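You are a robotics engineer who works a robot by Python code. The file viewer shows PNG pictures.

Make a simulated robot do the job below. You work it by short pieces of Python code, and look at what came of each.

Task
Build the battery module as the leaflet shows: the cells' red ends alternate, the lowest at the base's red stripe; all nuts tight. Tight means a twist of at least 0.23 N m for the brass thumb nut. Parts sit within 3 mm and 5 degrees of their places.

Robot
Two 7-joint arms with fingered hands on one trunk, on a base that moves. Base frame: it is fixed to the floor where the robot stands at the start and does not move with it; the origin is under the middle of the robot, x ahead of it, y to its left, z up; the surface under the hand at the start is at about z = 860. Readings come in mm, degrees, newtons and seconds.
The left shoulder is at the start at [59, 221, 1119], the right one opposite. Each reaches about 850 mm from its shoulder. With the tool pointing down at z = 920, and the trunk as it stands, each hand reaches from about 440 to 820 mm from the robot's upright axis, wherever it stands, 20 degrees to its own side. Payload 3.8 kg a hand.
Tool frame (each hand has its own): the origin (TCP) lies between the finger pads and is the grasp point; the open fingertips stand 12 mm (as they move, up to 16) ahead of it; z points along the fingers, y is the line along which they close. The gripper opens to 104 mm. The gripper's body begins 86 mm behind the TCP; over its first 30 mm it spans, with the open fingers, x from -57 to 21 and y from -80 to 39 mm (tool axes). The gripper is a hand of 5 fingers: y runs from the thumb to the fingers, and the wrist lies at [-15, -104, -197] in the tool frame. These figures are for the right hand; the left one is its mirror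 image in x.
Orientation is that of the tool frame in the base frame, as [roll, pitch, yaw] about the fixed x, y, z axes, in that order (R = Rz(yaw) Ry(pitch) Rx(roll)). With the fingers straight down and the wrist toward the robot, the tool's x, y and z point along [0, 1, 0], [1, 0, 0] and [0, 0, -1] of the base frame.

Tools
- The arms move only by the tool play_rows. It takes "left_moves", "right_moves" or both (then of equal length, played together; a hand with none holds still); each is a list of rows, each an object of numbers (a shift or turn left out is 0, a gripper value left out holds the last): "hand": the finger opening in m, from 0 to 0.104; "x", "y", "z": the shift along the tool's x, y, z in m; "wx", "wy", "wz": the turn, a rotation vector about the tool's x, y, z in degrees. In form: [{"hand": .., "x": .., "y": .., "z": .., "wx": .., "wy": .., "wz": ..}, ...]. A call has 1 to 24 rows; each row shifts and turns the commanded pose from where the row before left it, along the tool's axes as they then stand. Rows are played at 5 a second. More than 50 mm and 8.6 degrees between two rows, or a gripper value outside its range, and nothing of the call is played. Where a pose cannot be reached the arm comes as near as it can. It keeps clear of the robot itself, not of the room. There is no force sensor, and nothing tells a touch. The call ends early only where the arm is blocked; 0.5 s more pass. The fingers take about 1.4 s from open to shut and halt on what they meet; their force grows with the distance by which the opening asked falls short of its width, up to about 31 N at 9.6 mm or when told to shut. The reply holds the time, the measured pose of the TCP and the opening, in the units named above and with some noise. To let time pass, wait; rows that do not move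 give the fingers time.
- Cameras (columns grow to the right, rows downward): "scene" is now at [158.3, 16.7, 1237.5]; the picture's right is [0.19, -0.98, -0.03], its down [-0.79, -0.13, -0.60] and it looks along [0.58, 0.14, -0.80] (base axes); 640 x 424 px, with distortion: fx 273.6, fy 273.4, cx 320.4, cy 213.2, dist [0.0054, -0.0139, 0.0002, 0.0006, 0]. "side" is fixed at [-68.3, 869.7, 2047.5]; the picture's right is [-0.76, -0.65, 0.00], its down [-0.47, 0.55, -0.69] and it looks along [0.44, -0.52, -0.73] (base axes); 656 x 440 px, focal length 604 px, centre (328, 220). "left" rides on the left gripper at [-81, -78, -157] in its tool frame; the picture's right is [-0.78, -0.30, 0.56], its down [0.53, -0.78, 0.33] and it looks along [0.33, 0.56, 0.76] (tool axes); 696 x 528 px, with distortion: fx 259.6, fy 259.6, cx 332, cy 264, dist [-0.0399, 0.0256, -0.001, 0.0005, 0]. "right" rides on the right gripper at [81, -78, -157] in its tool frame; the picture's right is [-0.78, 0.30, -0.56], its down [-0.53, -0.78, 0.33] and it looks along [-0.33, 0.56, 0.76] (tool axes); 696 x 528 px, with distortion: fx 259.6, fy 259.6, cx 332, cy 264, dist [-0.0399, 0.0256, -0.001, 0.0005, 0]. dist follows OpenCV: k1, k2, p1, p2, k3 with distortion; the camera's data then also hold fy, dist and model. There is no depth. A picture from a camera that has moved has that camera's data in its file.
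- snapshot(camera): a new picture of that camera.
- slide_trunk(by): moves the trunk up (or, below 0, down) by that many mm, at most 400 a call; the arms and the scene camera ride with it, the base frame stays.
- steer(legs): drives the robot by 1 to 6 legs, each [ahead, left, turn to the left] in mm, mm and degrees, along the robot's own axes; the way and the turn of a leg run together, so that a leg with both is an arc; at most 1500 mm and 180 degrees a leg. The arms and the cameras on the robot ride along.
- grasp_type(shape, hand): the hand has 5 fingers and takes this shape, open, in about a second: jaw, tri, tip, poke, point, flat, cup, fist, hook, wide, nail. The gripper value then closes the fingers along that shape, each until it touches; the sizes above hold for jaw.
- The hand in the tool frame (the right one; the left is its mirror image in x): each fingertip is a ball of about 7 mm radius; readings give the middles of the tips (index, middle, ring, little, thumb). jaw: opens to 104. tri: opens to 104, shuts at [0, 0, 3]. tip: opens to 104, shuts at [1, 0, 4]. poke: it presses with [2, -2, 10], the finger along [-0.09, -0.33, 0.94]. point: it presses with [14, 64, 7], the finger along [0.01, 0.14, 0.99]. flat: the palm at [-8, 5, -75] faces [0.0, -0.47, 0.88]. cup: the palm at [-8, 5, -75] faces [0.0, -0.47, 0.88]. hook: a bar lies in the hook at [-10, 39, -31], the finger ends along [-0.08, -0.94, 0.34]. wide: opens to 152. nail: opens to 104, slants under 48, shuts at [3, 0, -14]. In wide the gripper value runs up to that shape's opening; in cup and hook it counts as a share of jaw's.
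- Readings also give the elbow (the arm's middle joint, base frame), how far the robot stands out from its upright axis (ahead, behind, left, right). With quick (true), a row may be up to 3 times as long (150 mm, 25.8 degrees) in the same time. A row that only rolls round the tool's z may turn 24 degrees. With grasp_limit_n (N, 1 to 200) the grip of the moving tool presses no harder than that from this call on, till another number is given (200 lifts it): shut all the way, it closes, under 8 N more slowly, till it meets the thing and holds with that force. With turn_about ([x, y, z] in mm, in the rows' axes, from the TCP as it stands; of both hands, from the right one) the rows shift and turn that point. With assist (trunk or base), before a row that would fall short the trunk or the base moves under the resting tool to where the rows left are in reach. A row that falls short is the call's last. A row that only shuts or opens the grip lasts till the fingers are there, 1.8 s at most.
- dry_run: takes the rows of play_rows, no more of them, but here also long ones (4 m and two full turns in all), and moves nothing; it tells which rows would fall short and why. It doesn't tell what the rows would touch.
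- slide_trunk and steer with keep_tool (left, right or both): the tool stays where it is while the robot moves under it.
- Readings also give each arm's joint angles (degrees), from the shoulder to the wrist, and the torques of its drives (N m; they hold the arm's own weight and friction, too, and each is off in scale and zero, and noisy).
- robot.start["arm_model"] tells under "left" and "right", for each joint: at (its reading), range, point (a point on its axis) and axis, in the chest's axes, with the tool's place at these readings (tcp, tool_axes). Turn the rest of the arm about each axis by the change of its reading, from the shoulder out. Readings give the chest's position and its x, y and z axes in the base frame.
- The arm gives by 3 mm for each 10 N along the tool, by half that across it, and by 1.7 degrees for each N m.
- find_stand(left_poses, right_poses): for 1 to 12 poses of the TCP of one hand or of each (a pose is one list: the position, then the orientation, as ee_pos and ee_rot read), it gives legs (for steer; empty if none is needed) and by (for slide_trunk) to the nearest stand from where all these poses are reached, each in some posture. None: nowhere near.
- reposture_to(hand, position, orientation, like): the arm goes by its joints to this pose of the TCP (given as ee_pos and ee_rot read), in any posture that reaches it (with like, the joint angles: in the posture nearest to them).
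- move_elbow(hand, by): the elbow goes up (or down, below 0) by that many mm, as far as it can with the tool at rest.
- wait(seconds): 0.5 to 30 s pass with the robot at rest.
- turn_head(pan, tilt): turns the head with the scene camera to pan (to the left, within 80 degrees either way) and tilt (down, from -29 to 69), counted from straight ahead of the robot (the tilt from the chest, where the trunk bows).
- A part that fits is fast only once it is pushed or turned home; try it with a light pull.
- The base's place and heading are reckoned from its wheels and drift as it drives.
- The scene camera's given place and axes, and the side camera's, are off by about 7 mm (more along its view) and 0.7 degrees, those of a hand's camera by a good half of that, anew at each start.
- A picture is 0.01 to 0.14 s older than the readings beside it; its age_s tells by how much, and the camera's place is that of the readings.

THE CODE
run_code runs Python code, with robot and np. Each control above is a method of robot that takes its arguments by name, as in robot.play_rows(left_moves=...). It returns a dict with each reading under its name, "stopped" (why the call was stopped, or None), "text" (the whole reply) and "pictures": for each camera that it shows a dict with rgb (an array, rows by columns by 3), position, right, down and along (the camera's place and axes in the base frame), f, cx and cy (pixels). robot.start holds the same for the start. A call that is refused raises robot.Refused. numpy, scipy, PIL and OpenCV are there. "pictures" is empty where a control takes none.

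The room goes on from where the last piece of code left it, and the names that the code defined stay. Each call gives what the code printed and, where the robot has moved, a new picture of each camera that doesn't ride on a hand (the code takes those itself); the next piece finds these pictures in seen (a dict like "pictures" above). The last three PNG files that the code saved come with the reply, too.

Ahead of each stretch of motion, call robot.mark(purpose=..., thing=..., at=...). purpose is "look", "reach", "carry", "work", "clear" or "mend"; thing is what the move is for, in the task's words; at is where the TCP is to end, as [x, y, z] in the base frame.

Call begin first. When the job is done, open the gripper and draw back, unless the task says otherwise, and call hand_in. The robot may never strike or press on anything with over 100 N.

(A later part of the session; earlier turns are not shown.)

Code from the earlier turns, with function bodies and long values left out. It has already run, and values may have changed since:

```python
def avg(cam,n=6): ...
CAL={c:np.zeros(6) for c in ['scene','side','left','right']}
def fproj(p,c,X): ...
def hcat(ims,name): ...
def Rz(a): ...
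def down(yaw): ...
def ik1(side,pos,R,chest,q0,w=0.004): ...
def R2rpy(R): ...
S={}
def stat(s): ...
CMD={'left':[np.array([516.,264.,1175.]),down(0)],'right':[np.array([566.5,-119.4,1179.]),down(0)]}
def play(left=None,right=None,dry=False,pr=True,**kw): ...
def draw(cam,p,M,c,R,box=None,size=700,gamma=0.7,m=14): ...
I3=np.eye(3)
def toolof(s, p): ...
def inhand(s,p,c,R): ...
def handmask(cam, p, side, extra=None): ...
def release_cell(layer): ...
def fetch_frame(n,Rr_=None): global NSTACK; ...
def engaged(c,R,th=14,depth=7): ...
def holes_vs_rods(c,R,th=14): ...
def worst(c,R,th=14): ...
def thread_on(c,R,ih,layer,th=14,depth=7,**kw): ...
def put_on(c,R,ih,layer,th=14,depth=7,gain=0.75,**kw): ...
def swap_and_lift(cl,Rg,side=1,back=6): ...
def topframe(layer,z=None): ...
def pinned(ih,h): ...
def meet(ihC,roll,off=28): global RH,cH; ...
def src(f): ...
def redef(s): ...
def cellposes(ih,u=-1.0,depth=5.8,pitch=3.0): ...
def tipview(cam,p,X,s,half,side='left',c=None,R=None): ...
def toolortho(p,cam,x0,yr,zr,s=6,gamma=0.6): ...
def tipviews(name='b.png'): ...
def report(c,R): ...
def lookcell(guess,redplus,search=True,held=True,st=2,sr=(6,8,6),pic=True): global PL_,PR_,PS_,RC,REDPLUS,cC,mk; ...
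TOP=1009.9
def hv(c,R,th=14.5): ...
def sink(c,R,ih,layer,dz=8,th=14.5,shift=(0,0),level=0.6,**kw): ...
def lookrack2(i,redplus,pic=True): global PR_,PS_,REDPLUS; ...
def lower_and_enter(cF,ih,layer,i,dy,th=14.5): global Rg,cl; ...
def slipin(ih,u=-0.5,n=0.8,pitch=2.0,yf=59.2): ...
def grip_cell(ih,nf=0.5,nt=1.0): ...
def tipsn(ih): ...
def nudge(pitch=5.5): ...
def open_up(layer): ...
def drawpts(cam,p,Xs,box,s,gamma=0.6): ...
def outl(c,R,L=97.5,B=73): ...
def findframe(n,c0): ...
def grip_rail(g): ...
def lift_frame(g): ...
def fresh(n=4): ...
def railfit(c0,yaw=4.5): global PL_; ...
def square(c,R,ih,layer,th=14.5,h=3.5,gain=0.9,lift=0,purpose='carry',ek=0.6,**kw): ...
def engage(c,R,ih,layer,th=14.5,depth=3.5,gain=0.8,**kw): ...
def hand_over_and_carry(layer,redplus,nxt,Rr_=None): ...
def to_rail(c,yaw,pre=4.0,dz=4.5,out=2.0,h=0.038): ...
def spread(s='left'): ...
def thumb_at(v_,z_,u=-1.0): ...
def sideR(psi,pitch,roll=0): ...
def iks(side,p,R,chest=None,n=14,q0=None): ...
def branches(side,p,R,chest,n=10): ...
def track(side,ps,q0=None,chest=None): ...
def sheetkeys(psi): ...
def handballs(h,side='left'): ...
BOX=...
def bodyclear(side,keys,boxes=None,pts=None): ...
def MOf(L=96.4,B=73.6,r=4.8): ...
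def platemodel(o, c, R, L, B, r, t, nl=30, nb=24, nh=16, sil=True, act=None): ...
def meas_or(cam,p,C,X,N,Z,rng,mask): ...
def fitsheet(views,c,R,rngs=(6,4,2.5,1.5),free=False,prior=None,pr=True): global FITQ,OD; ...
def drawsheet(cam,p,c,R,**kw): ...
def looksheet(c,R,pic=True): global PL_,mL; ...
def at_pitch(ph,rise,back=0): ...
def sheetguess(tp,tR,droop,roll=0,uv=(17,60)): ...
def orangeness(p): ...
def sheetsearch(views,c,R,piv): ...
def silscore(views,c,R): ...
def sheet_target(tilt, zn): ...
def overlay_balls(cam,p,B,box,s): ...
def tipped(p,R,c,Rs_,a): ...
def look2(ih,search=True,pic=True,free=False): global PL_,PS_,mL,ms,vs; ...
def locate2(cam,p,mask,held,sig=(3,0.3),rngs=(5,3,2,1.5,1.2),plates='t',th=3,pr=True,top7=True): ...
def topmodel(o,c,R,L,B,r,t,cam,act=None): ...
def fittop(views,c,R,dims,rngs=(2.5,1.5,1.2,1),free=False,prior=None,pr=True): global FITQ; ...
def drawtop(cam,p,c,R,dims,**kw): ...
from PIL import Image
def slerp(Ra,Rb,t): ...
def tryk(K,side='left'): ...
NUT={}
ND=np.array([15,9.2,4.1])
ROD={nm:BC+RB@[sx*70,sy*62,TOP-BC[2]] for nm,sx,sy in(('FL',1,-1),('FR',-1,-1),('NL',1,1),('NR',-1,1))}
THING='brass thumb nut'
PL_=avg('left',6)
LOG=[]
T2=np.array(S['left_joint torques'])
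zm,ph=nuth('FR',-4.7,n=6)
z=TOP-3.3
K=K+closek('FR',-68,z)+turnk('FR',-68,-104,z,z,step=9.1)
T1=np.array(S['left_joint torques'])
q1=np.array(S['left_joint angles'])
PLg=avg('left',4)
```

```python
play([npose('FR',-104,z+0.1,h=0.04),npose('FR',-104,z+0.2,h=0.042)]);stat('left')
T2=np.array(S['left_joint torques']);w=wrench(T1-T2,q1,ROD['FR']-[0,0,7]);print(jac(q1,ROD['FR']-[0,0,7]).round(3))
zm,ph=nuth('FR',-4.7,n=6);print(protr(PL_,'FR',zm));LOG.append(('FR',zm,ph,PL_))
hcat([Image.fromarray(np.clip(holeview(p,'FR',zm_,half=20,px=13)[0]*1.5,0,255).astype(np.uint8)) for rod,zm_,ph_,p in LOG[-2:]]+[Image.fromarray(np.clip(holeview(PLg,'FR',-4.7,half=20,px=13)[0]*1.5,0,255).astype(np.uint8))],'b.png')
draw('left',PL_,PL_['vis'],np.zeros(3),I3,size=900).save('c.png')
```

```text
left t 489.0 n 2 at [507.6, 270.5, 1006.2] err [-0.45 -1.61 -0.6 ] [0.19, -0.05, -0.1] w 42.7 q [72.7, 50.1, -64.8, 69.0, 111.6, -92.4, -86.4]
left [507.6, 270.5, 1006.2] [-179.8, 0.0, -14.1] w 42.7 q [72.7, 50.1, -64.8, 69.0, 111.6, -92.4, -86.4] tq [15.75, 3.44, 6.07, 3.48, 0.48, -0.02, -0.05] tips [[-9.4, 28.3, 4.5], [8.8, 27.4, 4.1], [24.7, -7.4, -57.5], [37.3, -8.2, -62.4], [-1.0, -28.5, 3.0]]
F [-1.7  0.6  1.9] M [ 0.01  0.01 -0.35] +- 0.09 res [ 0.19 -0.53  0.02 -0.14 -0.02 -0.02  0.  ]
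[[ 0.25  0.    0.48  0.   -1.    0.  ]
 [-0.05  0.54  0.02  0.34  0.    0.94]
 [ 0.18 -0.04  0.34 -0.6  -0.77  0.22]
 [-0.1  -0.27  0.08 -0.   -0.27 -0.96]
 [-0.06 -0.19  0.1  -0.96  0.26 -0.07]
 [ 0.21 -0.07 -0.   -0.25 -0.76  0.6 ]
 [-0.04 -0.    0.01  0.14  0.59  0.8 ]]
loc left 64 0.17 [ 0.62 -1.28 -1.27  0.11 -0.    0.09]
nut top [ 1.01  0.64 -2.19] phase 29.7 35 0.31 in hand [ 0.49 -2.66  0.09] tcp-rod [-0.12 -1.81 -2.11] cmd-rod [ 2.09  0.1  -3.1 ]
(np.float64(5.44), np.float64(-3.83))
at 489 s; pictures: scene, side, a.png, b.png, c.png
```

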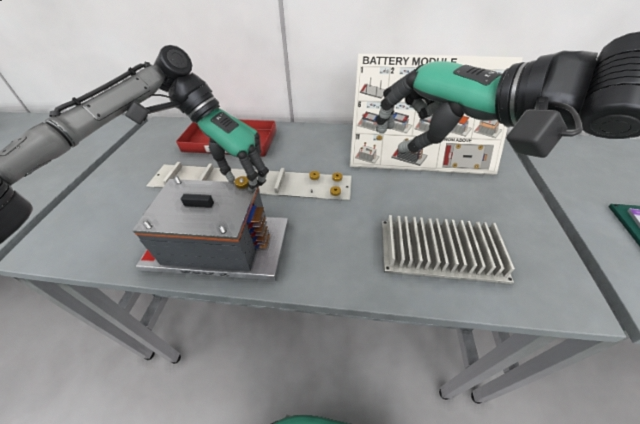

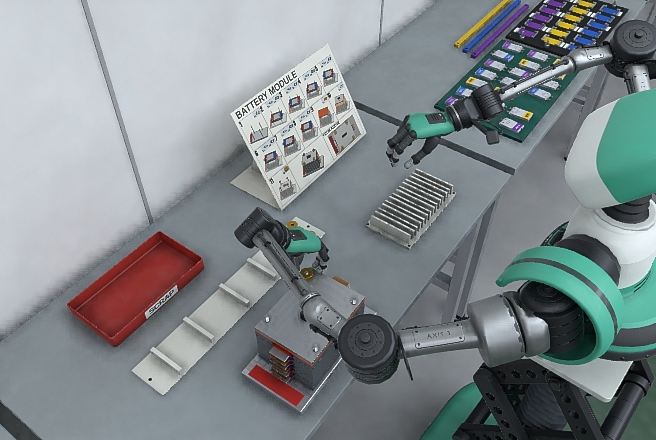

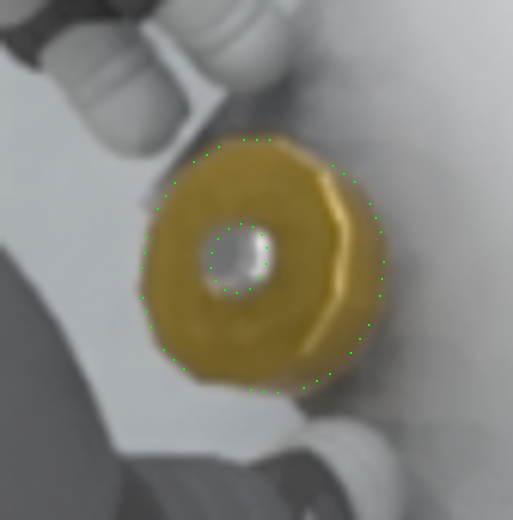

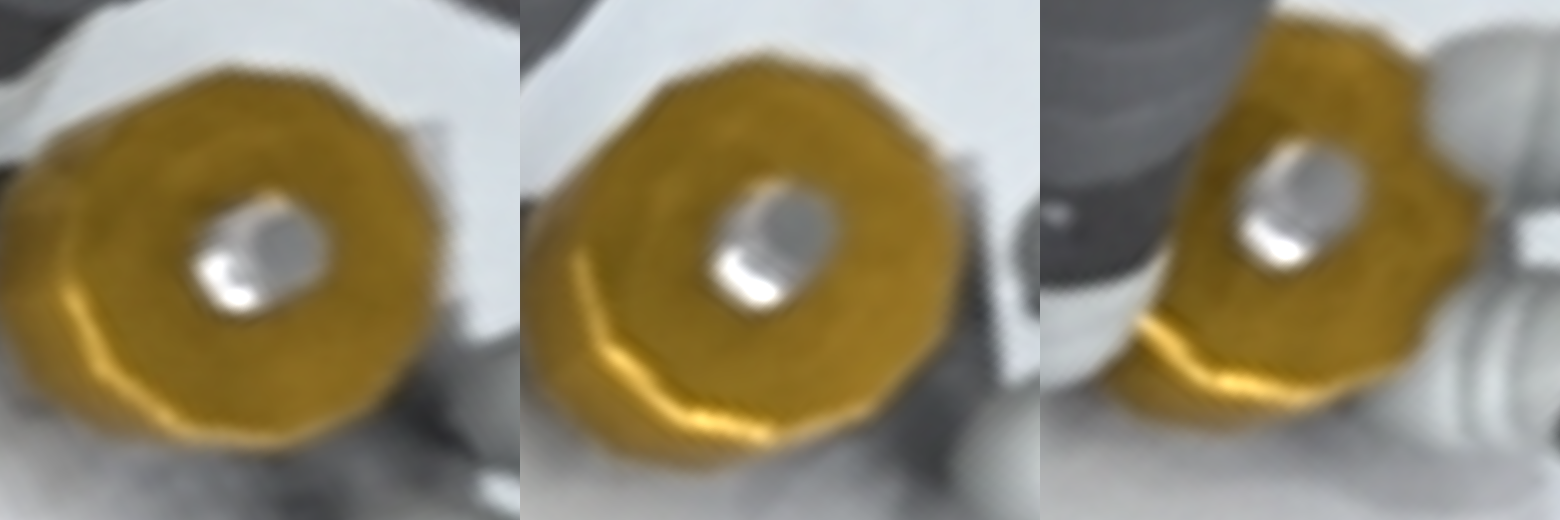

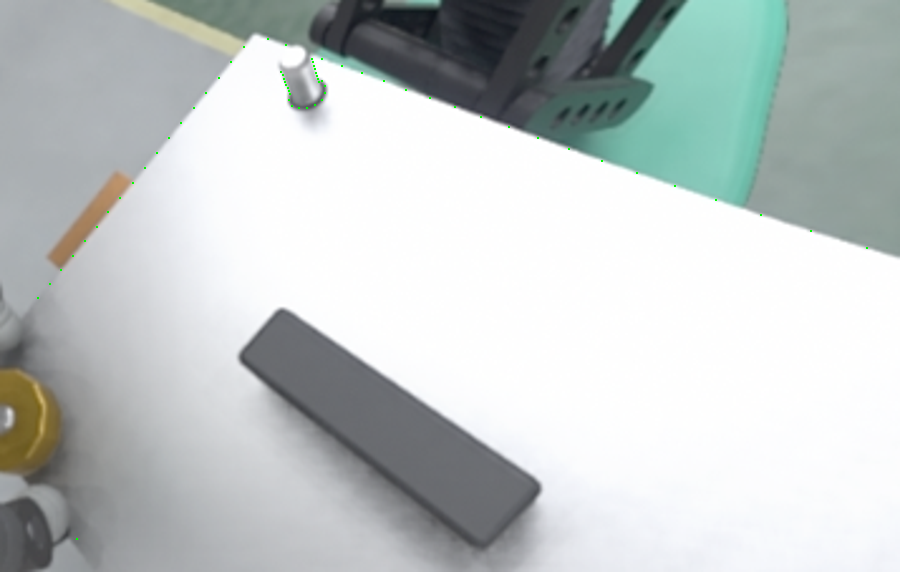

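```python
OFFN=np.array([-0.4,0.7,0]);DONE=['FR']
redef('''
def reachk(nm,yaw=-10,zg=878.2,n=11,via=None):
    R=down(yaw);g=np.r_[(NUT[nm][0]-R@OFFN)[:2],zg];p0,Ra=CMD['left'];up=np.r_[p0[:2],TOP+20]
    via=np.r_[(0.15*p0+0.85*g)[:2],1085] if via is None else via
    return [dict(p=p0+[0,0,8],h=0.044,n=1),dict(p=up,n=1),dict(p=g+[0,0,24],via=via,R=R,n=n),dict(p=g+[0,0,7],h=0.042,n=1),dict(p=g+[0,0,0.4],h=0.040,n=1),dict(p=g+[0,0,0.3],h=0.034,n=1),dict(p=g+[0,0,0.1],h=0.0,n=1),dict(p=g,n=1)],g
def maxstep(K):
    ps=poses('left',K);P=[CMD['left']]+ps;return round(max(np.linalg.norm(a[0]-b[0]) for a,b in zip(P[:-1],P[1:])),1),round(max(np.degrees(Rot.from_matrix(a[1].T@b[1]).magnitude()) for a,b in zip(P[:-1],P[1:])),1)
''')
for k in('FR',): BOX['nut'+k]=(ROD[k]-[0,0,11],I3,[13,13,6.5])
K,g=reachk('nFL',n=9);print(maxstep(K),tryk(K));bodyclear('left',K[2:],boxes=['module','handle','tabs','nutFR'])
CH=(np.array(S['chest position']),np.array(S['chest axes']).T)
K2=[dict(p=g+[0,0,26],n=1),dict(p=ROD['NL']+[0,0,20],R=down(40),n=6),dict(R=down(-50),n=4),dict(R=down(-140),n=4),dict(R=down(-50),n=2),dict(R=down(40),n=2)]
print(tryk([dict(p=g,R=down(-10),n=4)]+K2))
```

```text
(np.float64(41.9), np.float64(10.4)) (16, 'every row is in reach')
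left {'module': (26.8, 0), 'tabs': (63.8, 0), 'handle': (94.7, 0), 'nutFR': (21.8, 0), 'rods': (29.3, 0)}
(23, 'every row is in reach')
at 489 s; pictures: scene, side
```

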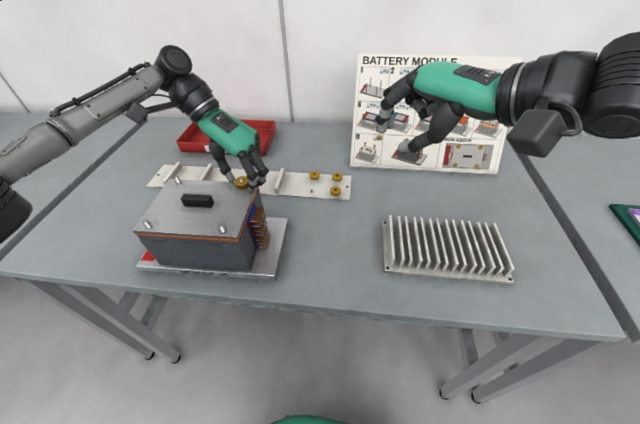

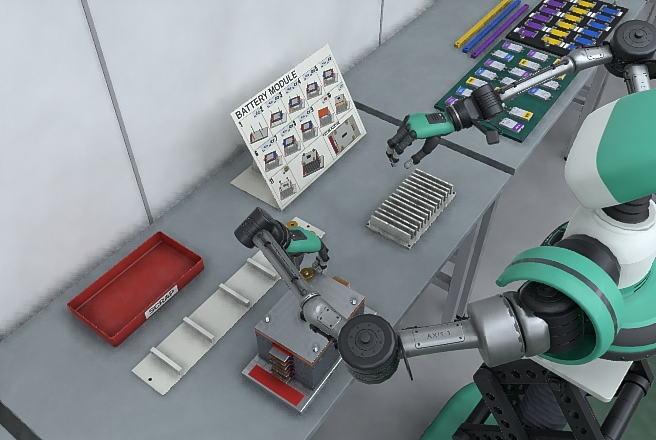

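```python
robot.mark(purpose='reach',thing=THING,at=g.round().tolist())
try: play(K,grasp_limit_n=15)
except robot.Refused as e:
    print(e);K,g=reachk('nFL',n=12);play(K,grasp_limit_n=15)
stat('left')
redef('''
def gripcheck(nm):
    global PL_
    PL_=avg('left',4);c1,R1,d,n,q=fitnut([('left',PL_,tipmask('left',PL_),1)],*NUT[nm],ND,free=(0,1,5),ph=False);ih=inhand('left',PL_,c1,R1);print(c1,n,round(q,2),ih[0],'tcp',toolof('left',PL_)[0])
    drawnut('left',PL_,c1,R1,ND,size=520,m=25).save('a.png');return ih
''')
ih=gripcheck('nFL')
```

```text
row 3 steps farther than a row can; nothing moved
left t 494.3 n 19 at [708.2, 164.3, 877.1] err [-0.71 -2.4  -1.1 ] [-0.26, 0.25, -0.2] w 21.1 q [74.0, 16.0, -82.3, 34.5, 69.9, -40.2, 13.0]
left [708.2, 164.3, 877.1] [-179.8, 0.3, 79.8] w 21.1 q [74.0, 16.0, -82.3, 34.5, 69.9, -40.2, 13.0] tq [19.99, 1.14, 3.6, 3.45, -0.32, 0.6, -0.01] tips [[-9.7, 18.1, 3.9], [8.4, 17.5, 4.1], [25.1, -7.2, -58.6], [36.1, -7.9, -64.1], [0.1, -18.6, 2.8]]
[708.18 164.95 877.02] 33 0.13 [ 0.32 -0.54  1.08] tcp [708.66 164.55 878.1 ]
at 494 s; pictures: scene, side, a.png
```

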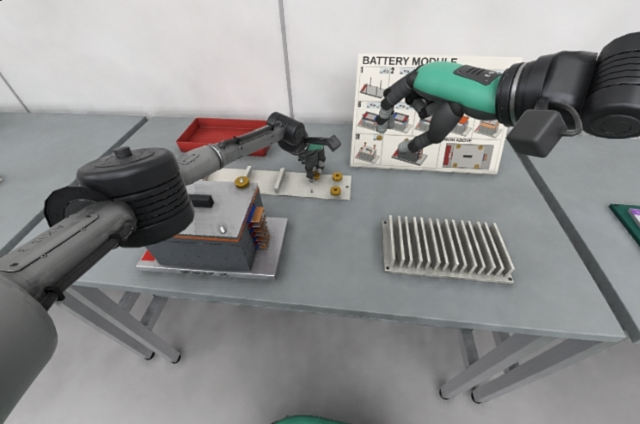

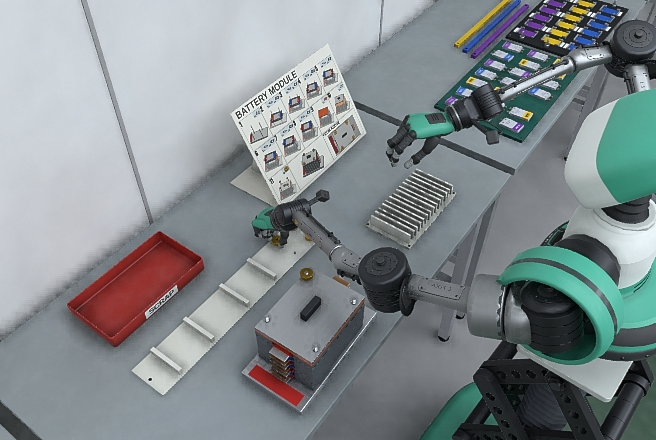

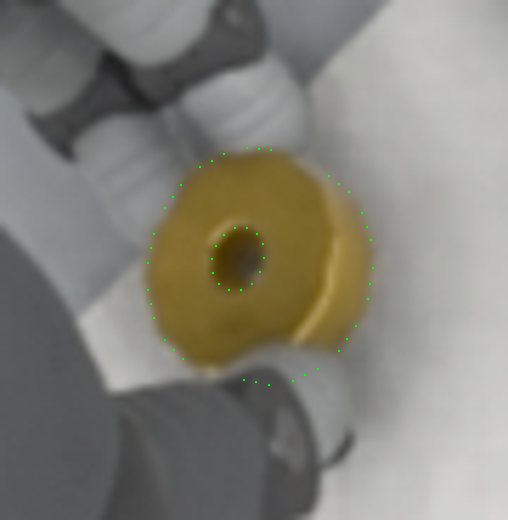

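```python
ihN=np.array([-0.2,-1.0,0.2]);RNh=ih[1]
redef('''
def carryk(rod,yaw,g,n=12,zc=1052,via=None):
    R=down(yaw);pH=ROD[rod]+[0,0,18.0]-R@(ihN+[0.3,1.2,0]);d=(pH-g)[:2];d=np.r_[d/np.linalg.norm(d),0]
    via=np.r_[(g+d*40)[:2],1085] if via is None else via
    return [dict(p=g+[0,0,7],n=1),dict(p=g+[0,0,24],n=1),dict(p=np.r_[(pH-d*22)[:2],zc-8],via=via,R=R,n=n),dict(p=pH+[0,0,5]-d*3,n=1),dict(p=pH,n=1)],pH
''')
K,pH=carryk('NL',40,CMD['left'][0].copy(),n=15)
pts=ihN+np.array([[15*np.cos(a),15*np.sin(a),10] for a in np.linspace(0,6.28,12)]+[[0,0,13]])
bodyclear('left',K[:-1],boxes=['module','handle','nutFR'],pts=pts);bodyclear('left',K,boxes=['module','handle','nutFR']);print(maxstep(K),tryk(K))
```

```text
left {'module': (27.2, 17), 'handle': (21.5, 15), 'nutFR': (32.4, 12), 'rods': (10.0, 17)}
left {'module': (24.2, 18), 'handle': (23.1, 15), 'nutFR': (33.9, 12), 'rods': (7.3, 18)}
(np.float64(45.5), np.float64(3.3)) (19, 'every row is in reach')
at 494 s; pictures: scene, side
```

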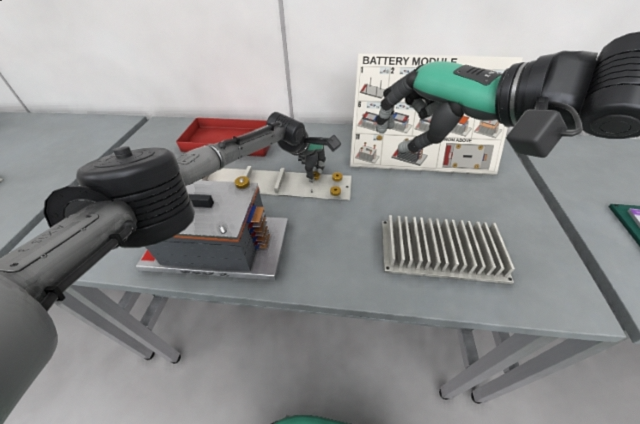

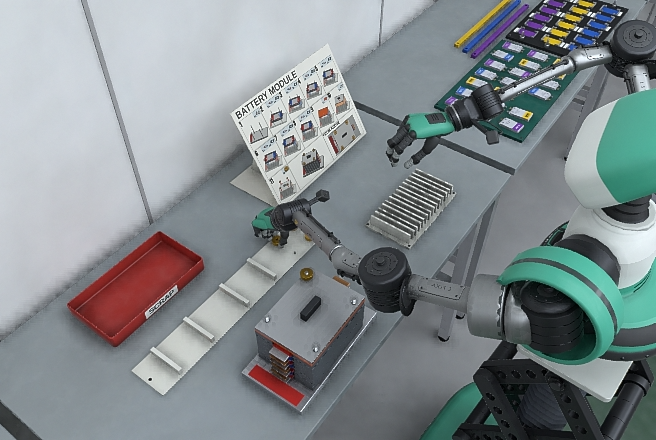

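```python
robot.mark(purpose='carry',thing=THING,at=pH.round().tolist())
play(K);stat('left')
cN,RN=checkn('NL',free=(0,1,5),others=DONE,nms=('FL','NL','NR'));cN,RN=checkn('NL',others=DONE,nms=('FL','NL','NR'))
draw('left',PL_,PL_['vis'],np.zeros(3),I3,size=900).save('b.png')
redef('''
def sideviews(cN,RN,cams=('scene','side','right'),name='c.png',nms=('FL','FR','NL','NR')):
    ims=[];V=[]
    for cam in cams:
        p=avg(cam,6);locate4(cam,p,ballmask(cam,p,handmask(cam,p,'left'),[(cN-[0,0,5],18)]+[(ROD[o]-[0,0,8],19) for o in DONE]),sig=(2,0.3) if cam=='right' else (0.8,0.08),rngs=(3,2,1.5,1.2),nms=[k for k in nms if k not in DONE],pr=False)
        ims.append(drawnut(cam,p,cN,RN,ND,size=450,m=8));V.append((cam,p,tipmask(cam,p),1))
    hcat(ims,name);return V
''')
V=sideviews(cN,RN)
```

```text
left t 498.4 n 19 at [367.1, 396.6, 1028.6] err [-0.85 -1.5   0.5 ] [-0.22, -0.05, -0.4] w 0.1 q [82.5, 101.4, -84.5, 137.8, 51.2, -77.9, 82.0]
left [367.1, 396.6, 1028.6] [-179.9, 0.2, 129.6] w 0.1 q [82.5, 101.4, -84.5, 137.8, 51.2, -77.9, 82.0] tq [5.08, 2.13, 5.89, 1.62, -0.96, 0.02, -0.06] tips [[-8.9, 4.1, 2.6], [10.4, 2.4, 3.8], [25.2, -4.0, -65.6], [36.8, -6.5, -69.9], [0.6, -2.3, 2.2]]
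loc left 134 0.25 [-0.79  0.06  0.45 -0.1  -0.03 -0.03]
nut-rod [-0.71 -5.93 18.34] ray [-0.05 -0.69] rpy [ 0.1  0.  57.4] 11 0.37 in hand [-2.9  -3.25  0.22] tcp-rod [-0.07 -1.63 18.53]
loc left 134 0.24 [-0.8   0.03  0.46 -0.11 -0.02 -0.03]
nut-rod [-0.08 -5.2  20.07] ray [-0.05 -0.7 ] rpy [ 0.1  0.  49.2] 12 0.26 in hand [-2.75 -2.29 -1.53] tcp-rod [-0.08 -1.62 18.52]
at 498 s; pictures: scene, side, a.png, b.png, c.png
```

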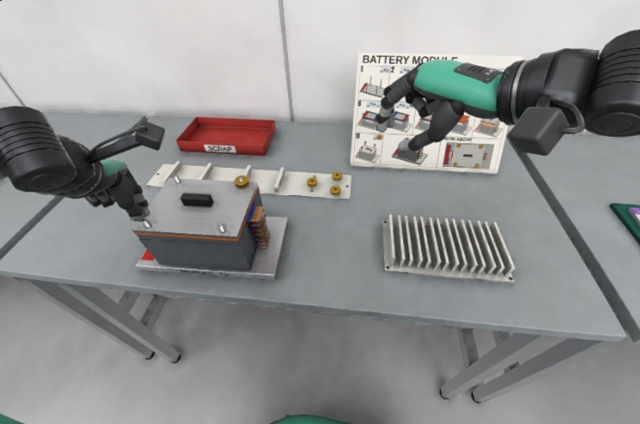

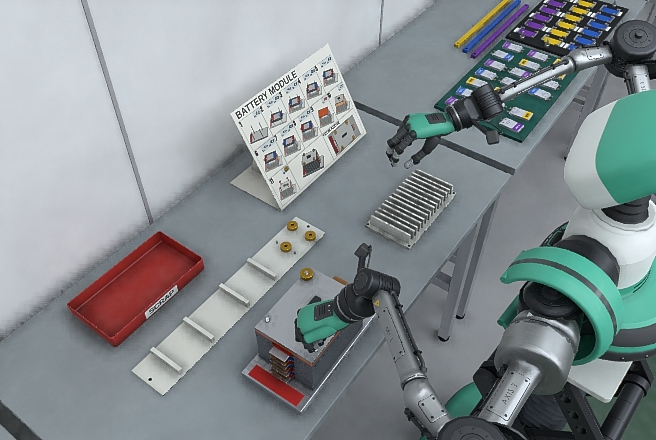

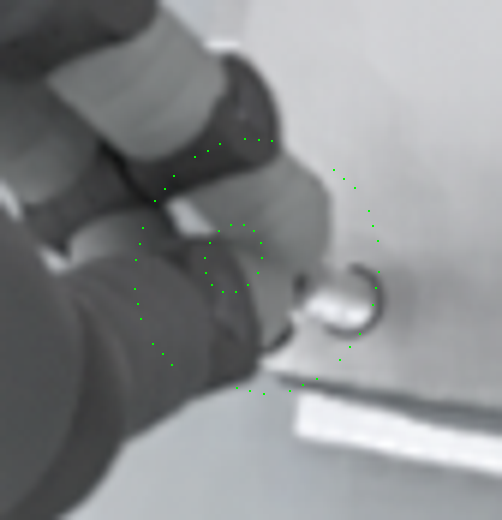

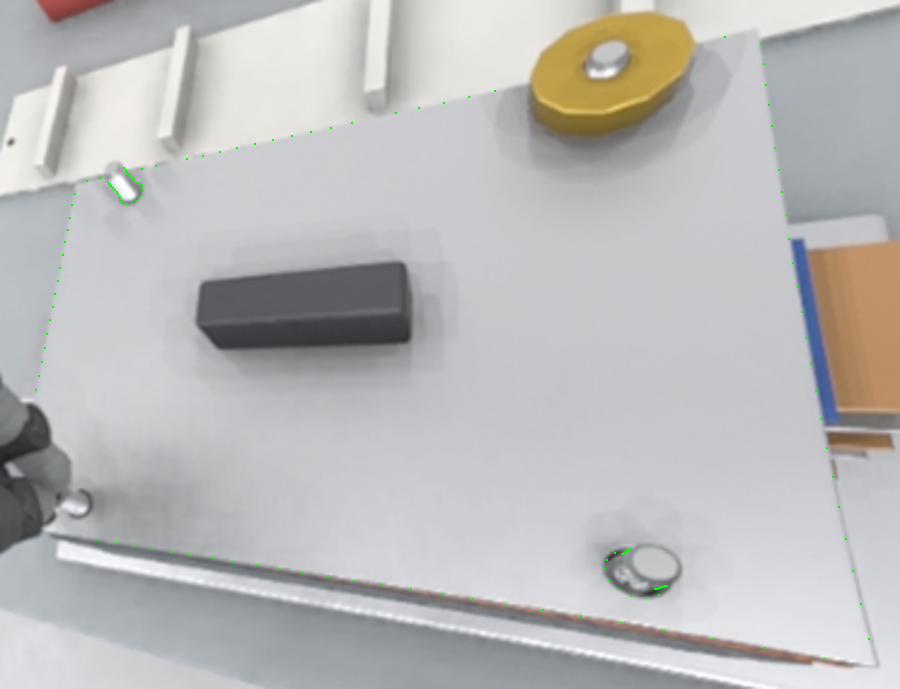

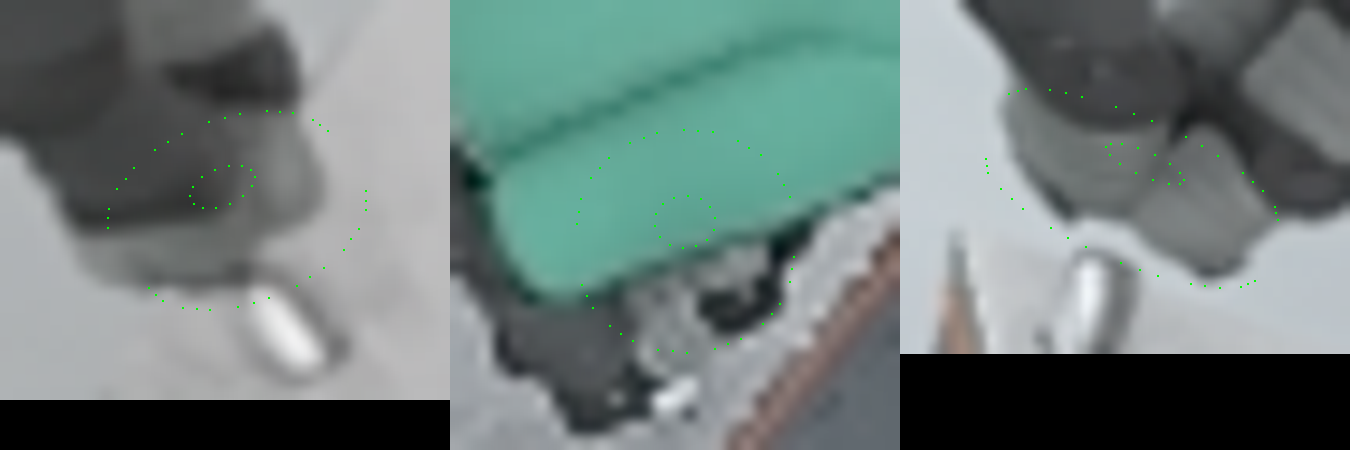

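```python
PL_=avg('left',8);PS_=avg('scene',10);PD_=avg('side',10);PR_=avg('right',10)
X=np.array([685,150,872.])
print([fproj(p,CAL[c_],X)[0].round() for c_,p in(('left',PL_),('right',PR_))])
hcat([around('scene',PS_,X,30,600),around('side',PD_,X,30,600),around('right',PR_,X,45,600)],'a.png')
Image.fromarray(PL_['rgb']).resize((1392,1056),Image.BICUBIC).save('b.png')
```

```text
[array([817.,   7.]), array([270., 331.])]
at 498 s; pictures: a.png, b.png
```

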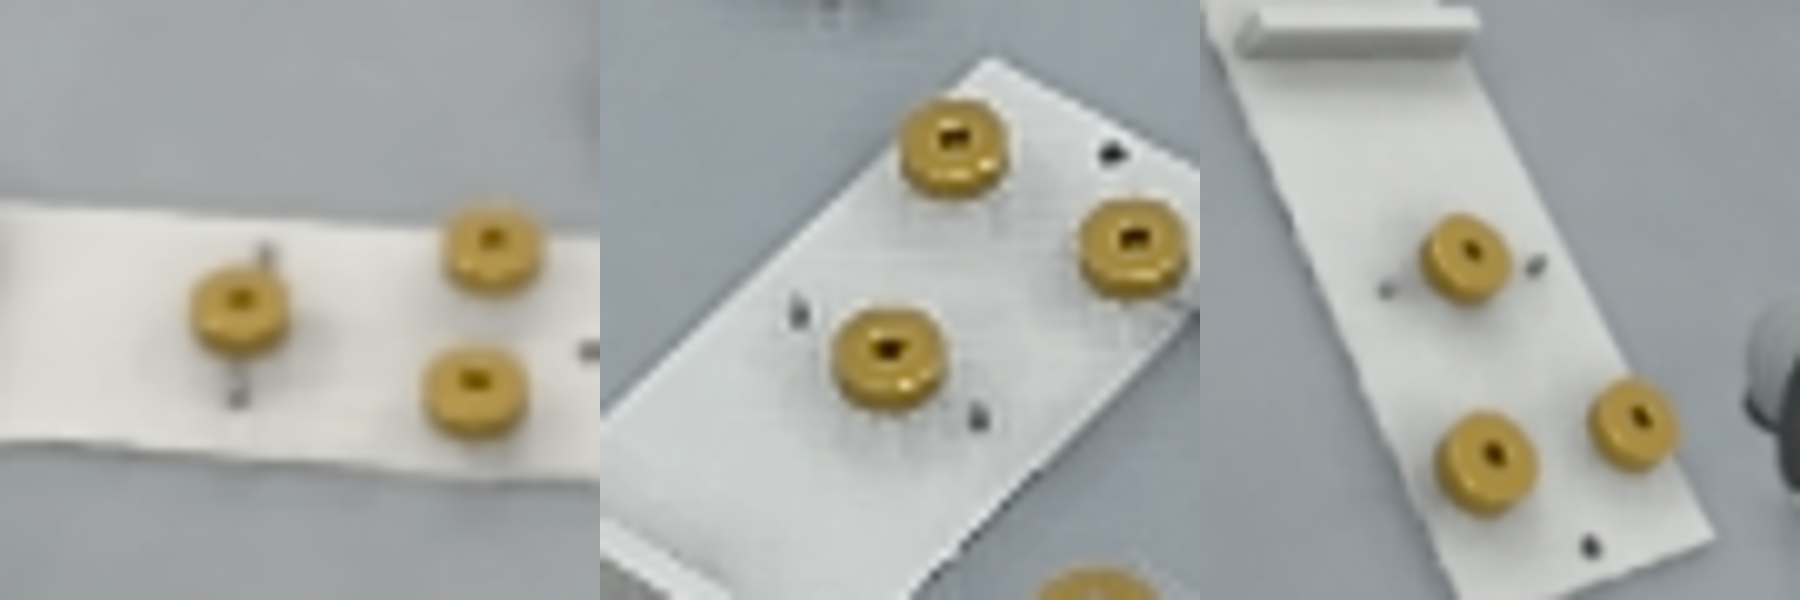

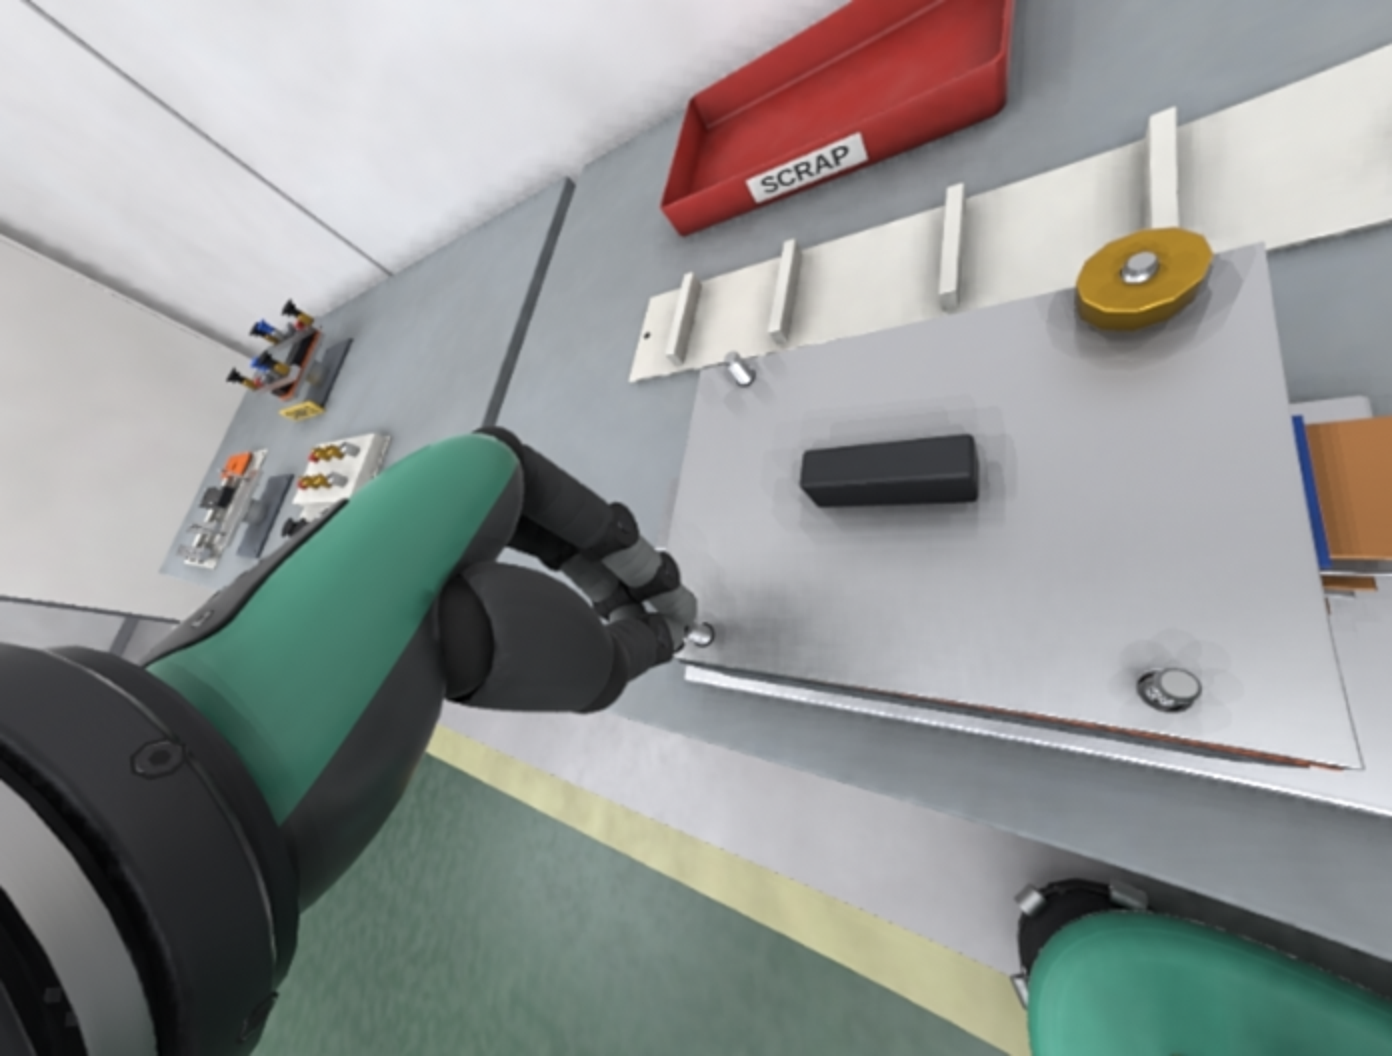

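```python
for cam,p,sg in(('right',PR_,(2,0.3)),('scene',PS_,(0.8,0.08)),('side',PD_,(0.8,0.08))): locate4(cam,p,ballmask(cam,p,handmask(cam,p,'left'),[(ROD['FR']-[0,0,8],19)]),sig=sg,rngs=(3,2,1.5,1.2),nms=('FL','NR'),pr=False)
V=[('scene',PS_,None,1),('side',PD_,None,1),('right',PR_,None,1)];off=[]
for k in('nFR','nNR'):
    c1,R1,d,n,q=fitnut(V,*NUT[k],ND,free=(0,1,2),ph=False,hole=False,rngs=(2.5,1.5,1));off.append(c1-NUT[k][0]);print(k,off[-1],n,round(q,2))
c1,R1,d,n,q=fitnut(V,[682,167,877],I3,ND,free=(0,1,2,5),ph=True,hole=False,rngs=(4,2.5,1.5,1));cD=c1-np.mean(off,0);print(c1,cD,R2rpy(R1)[2]%30,n,round(q,2))
hcat([drawnut(cam,p,c1,R1,ND,size=450,m=8) for cam,p,_,_ in V],'a.png')
PEG=[NUT['nFL'][0].copy(),NUT['nNL'][0].copy()]
for yaw in(35,40,45,50,-45,-50):
    R=down(yaw);g=cD-R@OFFN;d=[min(np.linalg.norm((g+R@t-q)[:2]) for q in PEG) for t in([-9,28.5,0],[9,28.5,0],[0,-31.5,0])]
    q_,e,m=ik1('left',np.r_[g[:2],879],R,CH,np.array([69,12,-68,36,39,-51,42.]),w=0.02);print(yaw,np.round(d,1),q_.round(),round(e,1))
```

```text
nFR [ 0.11 -0.13 -1.17] 108 0.12
nNR [-0.24  0.27 -0.3 ] 108 0.08
[676.57 166.44 876.69] [676.63 166.37 877.42] 11.544698854684603 108 0.11
35 [10.5 28.4 13.4] [ 67.  13. -70.  47.  27. -69.  75.] 0.0
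40 [13.  30.8 15.8] [ 68.  11. -70.  43.  26. -71.  79.] 0.0
45 [15.5 33.1 18.2] [ 69.   8. -71.  38.  26. -73.  82.] 0.0
50 [18.  35.4 20.6] [ 71.   4. -72.  32.  27. -74.  85.] 0.0
-45 [32.  14.4 28.1] [ 66.  14. -46.  29.  73. -55. -48.] 0.0
-50 [34.3 17.  30.4] [ 71.   8. -40.  15.  73. -57. -61.] 0.3
at 498 s; pictures: a.png
```

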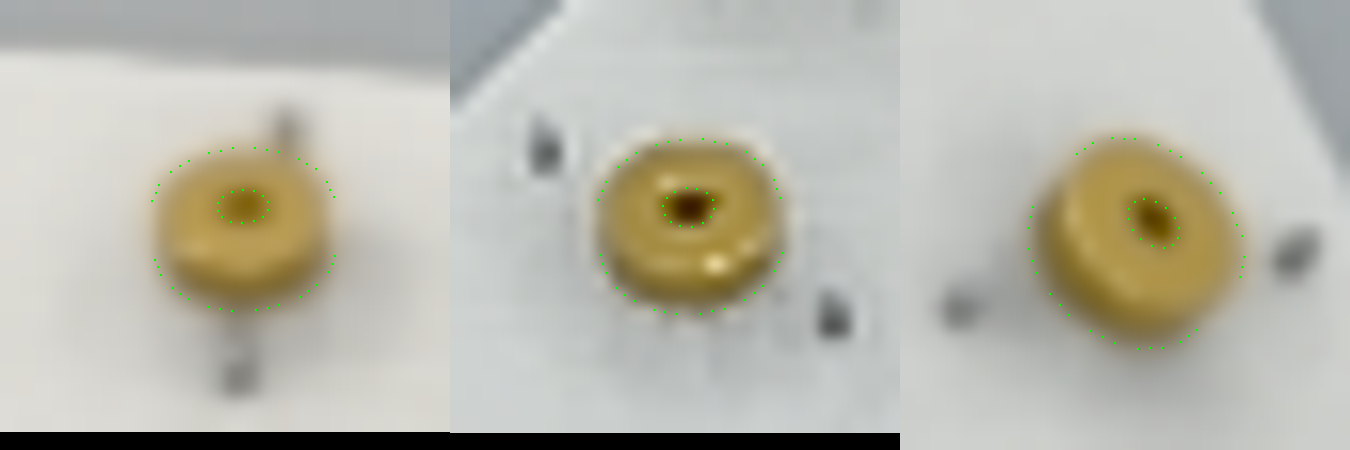

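```python
NUT['nD']=(cD,Rz(11.5));RD=down(46);g=np.r_[(cD-RD@OFFN)[:2],879.2];p0,Ra=CMD['left']
K=[dict(p=p0+[10,-8,14],h=0.01,n=1),dict(p=g+[0,0,23],via=[650,190,1105],R=RD,h=0.043,n=15)]
bodyclear('left',K,boxes=['module','handle','nutFR','tabs']);print(maxstep(K),tryk(K+[dict(p=g)]))
robot.mark(purpose='mend',thing=THING,at=g.round().tolist())
play(K);stat('left')
PL_=avg('left',6)
c1,R1,d,n,q=fitnut([('left',PL_,tipmask('left',PL_),1)],cD,I3,ND,free=(0,1,5),ph=True);print(c1,R2rpy(R1)[2]%30,n,q,inhand('left',PL_,c1,R1)[0],toolof('left',PL_)[0])
drawnut('left',PL_,c1,R1,ND,size=800,m=50).save('a.png')
```

```text
left {'module': (38.2, 0), 'tabs': (55.4, 0), 'handle': (24.1, 1), 'nutFR': (38.1, 5), 'rods': (22.6, 0)}
(np.float64(44.3), np.float64(0.4)) (17, 'every row is in reach')
left t 502.1 n 16 at [675.0, 163.7, 901.7] err [-0.86 -2.44 -0.5 ] [0.27, 0.57, -0.2] w 42.6 q [76.9, 10.4, -87.2, 41.9, 41.8, -73.9, 87.2]
left [675.0, 163.7, 901.7] [-179.8, -0.6, 135.8] w 42.6 q [76.9, 10.4, -87.2, 41.9, 41.8, -73.9, 87.2] tq [19.14, 0.96, 3.28, 2.5, -1.02, 0.06, -0.01] tips [[-9.2, 28.1, 4.0], [9.2, 28.2, 4.3], [24.9, -7.2, -56.1], [36.7, -8.0, -61.9], [0.2, -30.2, 2.9]]
[675.83 164.06 877.42] 23.530680624683384 50 0.11672419116050935 [-0.3   0.72 24.19] [675.34 163.65 901.61]
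at 502 s; pictures: scene, side, a.png
```

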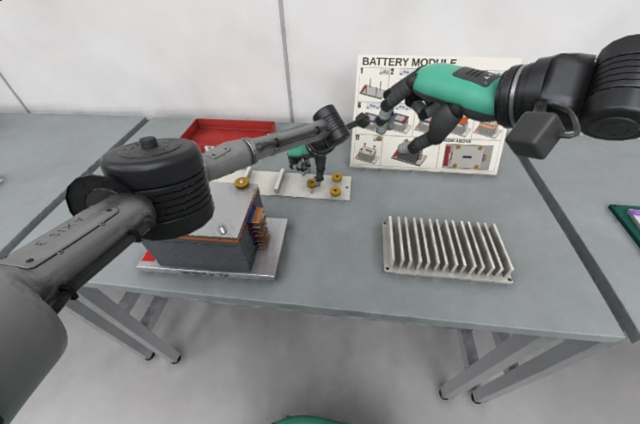

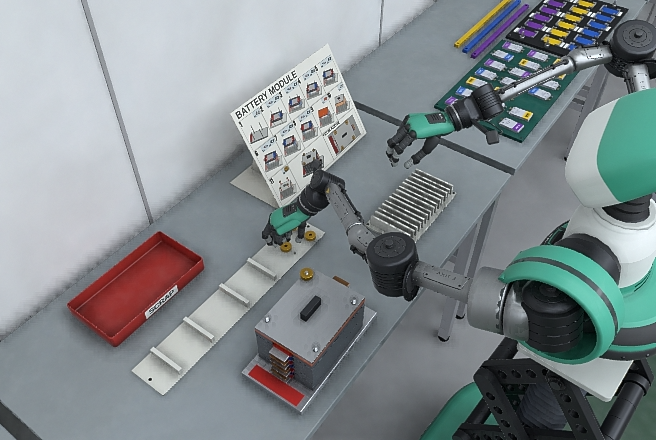

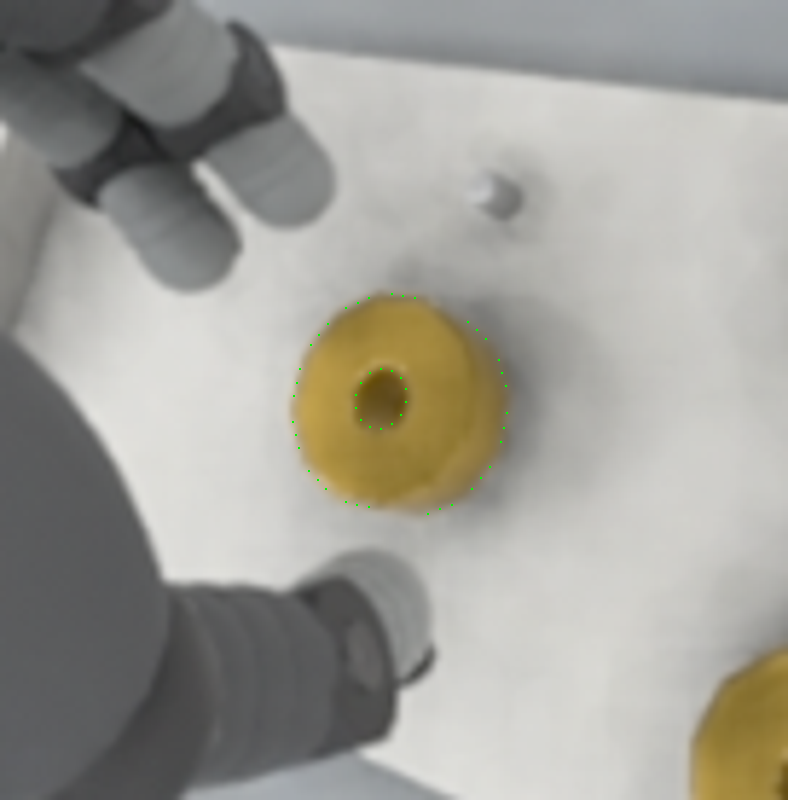

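```python
NUT['nD']=(c1,R1);g=np.r_[CMD['left'][0][:2]+[-0.2,-0.3],879.8];RD=down(40)
play([dict(p=g+[0,0,7],R=RD,h=0.041,n=1),dict(p=g+[0,0,0.4],h=0.038,n=1),dict(p=g+[0,0,0.3],h=0.030,n=1),dict(p=g+[0,0,0.2],h=0.012,n=2),dict(p=g,h=0.0,n=2)],grasp_limit_n=15);stat('left')
ih=gripcheck('nD')
```

```text
left t 504.9 n 7 at [673.3, 164.0, 880.0] err [-2.36 -1.84  0.2 ] [-0.15, -0.13, -0.2] w 24.9 q [76.2, 12.9, -91.0, 45.0, 43.4, -68.0, 85.7]
left [673.3, 164.0, 880.0] [-180.0, 0.2, 129.8] w 24.9 q [76.2, 12.9, -91.0, 45.0, 43.4, -68.0, 85.7] tq [19.02, -0.01, 3.87, 2.44, -0.79, 0.02, -0.06] tips [[-9.0, 19.7, 4.1], [9.3, 17.5, 2.7], [25.0, -6.7, -65.0], [36.4, -5.4, -69.5], [0.3, -17.0, 2.1]]
[675.74 162.22 877.42] 33 0.19 [-1.29  0.26  1.73] tcp [674.71 163.05 879.15]
at 505 s; pictures: scene, side, a.png
```

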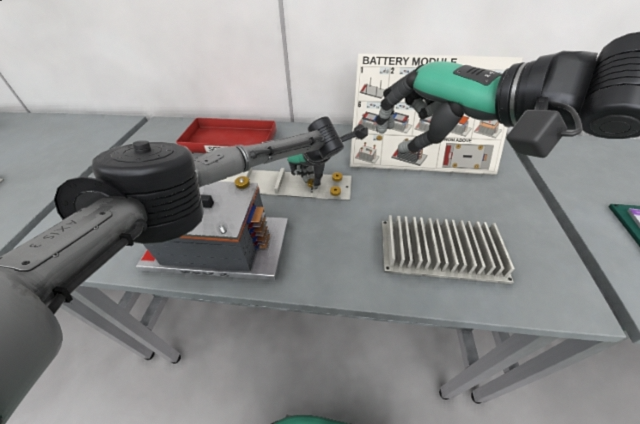

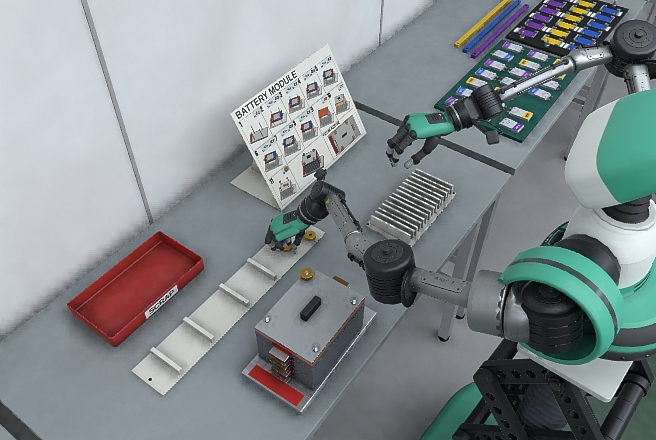

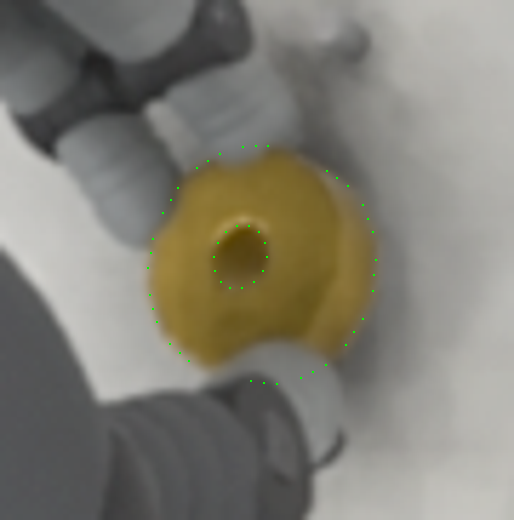

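```python
robot.mark(purpose='carry',thing=THING,at=(ROD['NL']+[0,0,20]).round().tolist())
play([dict(p=g+[0,0,6],n=1),dict(p=g+[0,0,14],n=1),dict(p=g+[0,0,26],n=1)]);stat('left')
redef('''
def heldcheck(ih):
    global PL_
    PL_=avg('left',5);tp,tR=toolof('left',PL_)
    c2,R2,d,n,q=fitnut([('left',PL_,tipmask('left',PL_),1)],tp+tR@ih[0],tR@ih[1],ND,free=(0,1,2,5),ph=False);ih=inhand('left',PL_,c2,R2);print(n,round(q,2),ih[0],'w',S['left_gripper_width'])
    drawnut('left',PL_,c2,R2,ND,size=520,m=25).save('a.png');return ih
''')
ih=heldcheck(ih)
```

```text
left t 506.0 n 3 at [675.5, 163.7, 907.9] err [-0.16 -2.14  2.1 ] [-0.15, -0.13, -0.2] w 24.9 q [78.3, 14.9, -89.7, 48.9, 43.8, -71.3, 85.0]
left [675.5, 163.7, 907.9] [-180.0, 0.2, 129.8] w 24.9 q [78.3, 14.9, -89.7, 48.9, 43.8, -71.3, 85.0] tq [20.03, 0.26, 4.5, 2.06, -0.95, 0.01, -0.1] tips [[-7.1, 20.7, 4.3], [9.3, 17.5, 2.7], [24.3, -4.7, -65.8], [37.6, -4.3, -70.6], [0.3, -17.0, 2.1]]
33 0.15 [-0.82  0.59  2.47] w 24.9
at 506 s; pictures: scene, side, a.png
```

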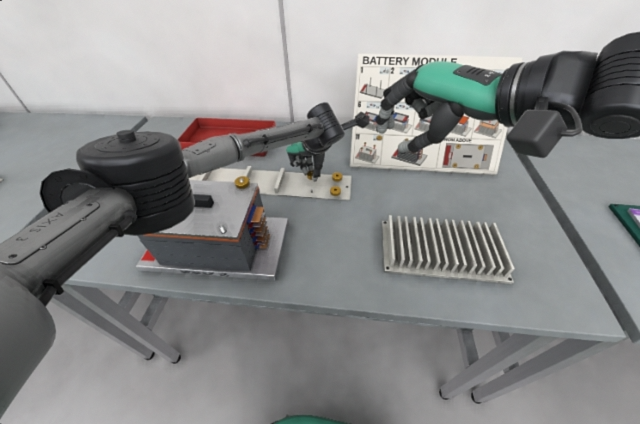

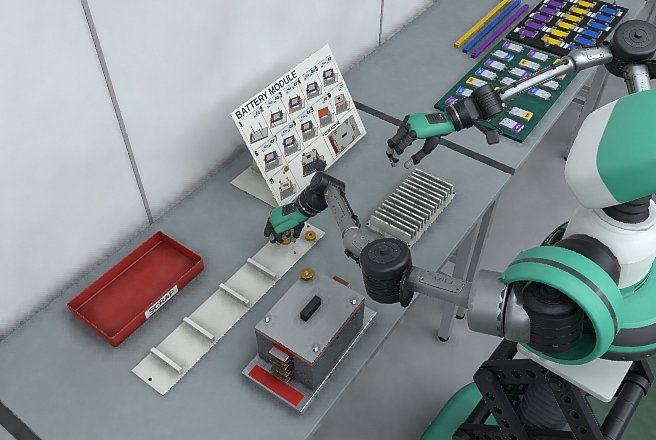

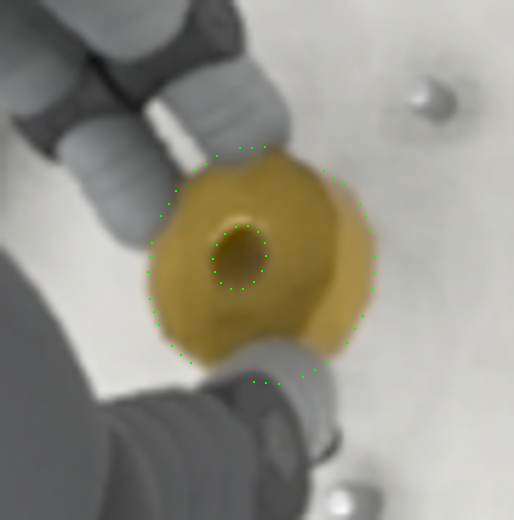

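```python
ihN=np.array([-0.7,0.6,2.4]);RNh=ih[1]
redef('''
def carry2(rod,yaw,off,n=15,zc=1046,zv=1085):
    R=down(yaw);p0=CMD['left'][0];pH=ROD[rod]+[0,0,17.0]-R@ihN+np.r_[off,0];d=(pH-p0)[:2];d=np.r_[d/np.linalg.norm(d),0];p1=p0+[0,0,18]+d*2
    return [dict(p=p1,n=1),dict(p=np.r_[(pH-d*26)[:2],zc],via=np.r_[(p0+d*45)[:2],zv],R=R,n=n),dict(p=pH+[0,0,7]-d*6,n=1),dict(p=pH,n=1)],pH
''')
K,pH=carry2('NL',40,[0,1.0],n=17,zv=1075)
bodyclear('left',K[:-1],boxes=['module','handle','nutFR'],pts=pts+[0,0,2]);print(maxstep(K),tryk(K))
robot.mark(purpose='carry',thing=THING,at=pH.round().tolist())
play(K);stat('left')
cN,RN=checkn('NL',free=(0,1,5),others=DONE,nms=('FL','NL','NR'));cN,RN=checkn('NL',others=DONE,nms=('FL','NL','NR'));V=sideviews(cN,RN)
```

```text
left {'module': (28.4, 18), 'handle': (20.9, 15), 'nutFR': (26.8, 11), 'rods': (11.2, 18)}
(np.float64(36.3), np.float64(0.0)) (20, 'every row is in reach')
left t 510.4 n 20 at [367.6, 397.6, 1029.6] err [ 0.47 -1.86  0.3 ] [-0.22, -0.05, -0.2] w 23.0 q [82.4, 101.8, -84.4, 137.8, 51.4, -77.8, 81.7]
left [367.6, 397.6, 1029.6] [-179.9, 0.2, 129.8] w 23.0 q [82.4, 101.8, -84.4, 137.8, 51.4, -77.8, 81.7] tq [5.31, 2.38, 6.11, 1.75, -1.0, 0.02, -0.03] tips [[-8.8, 20.5, 3.4], [7.8, 16.9, 2.5], [24.3, -4.7, -65.8], [37.6, -4.3, -70.6], [0.7, -16.2, 1.4]]
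loc left 135 0.3 [-1.04 -0.12  0.41 -0.12  0.03  0.03]
nut-rod [ 1.63 -2.27 16.87] ray [-0.07 -0.69] rpy [-0.1  0.1 28.4] 34 0.13 in hand [-3.4   0.44  2.41] tcp-rod [-0.88  0.07 19.27]
loc left 135 0.29 [-0.96 -0.14  0.38 -0.12  0.01  0.03]
nut-rod [ 1.68 -1.84 16.13] ray [-0.07 -0.69] rpy [-0.   0.1 28.2] 33 0.11 in hand [-3.07  0.76  3.16] tcp-rod [-0.87  0.04 19.29]
at 510 s; pictures: scene, side, a.png, c.png
```

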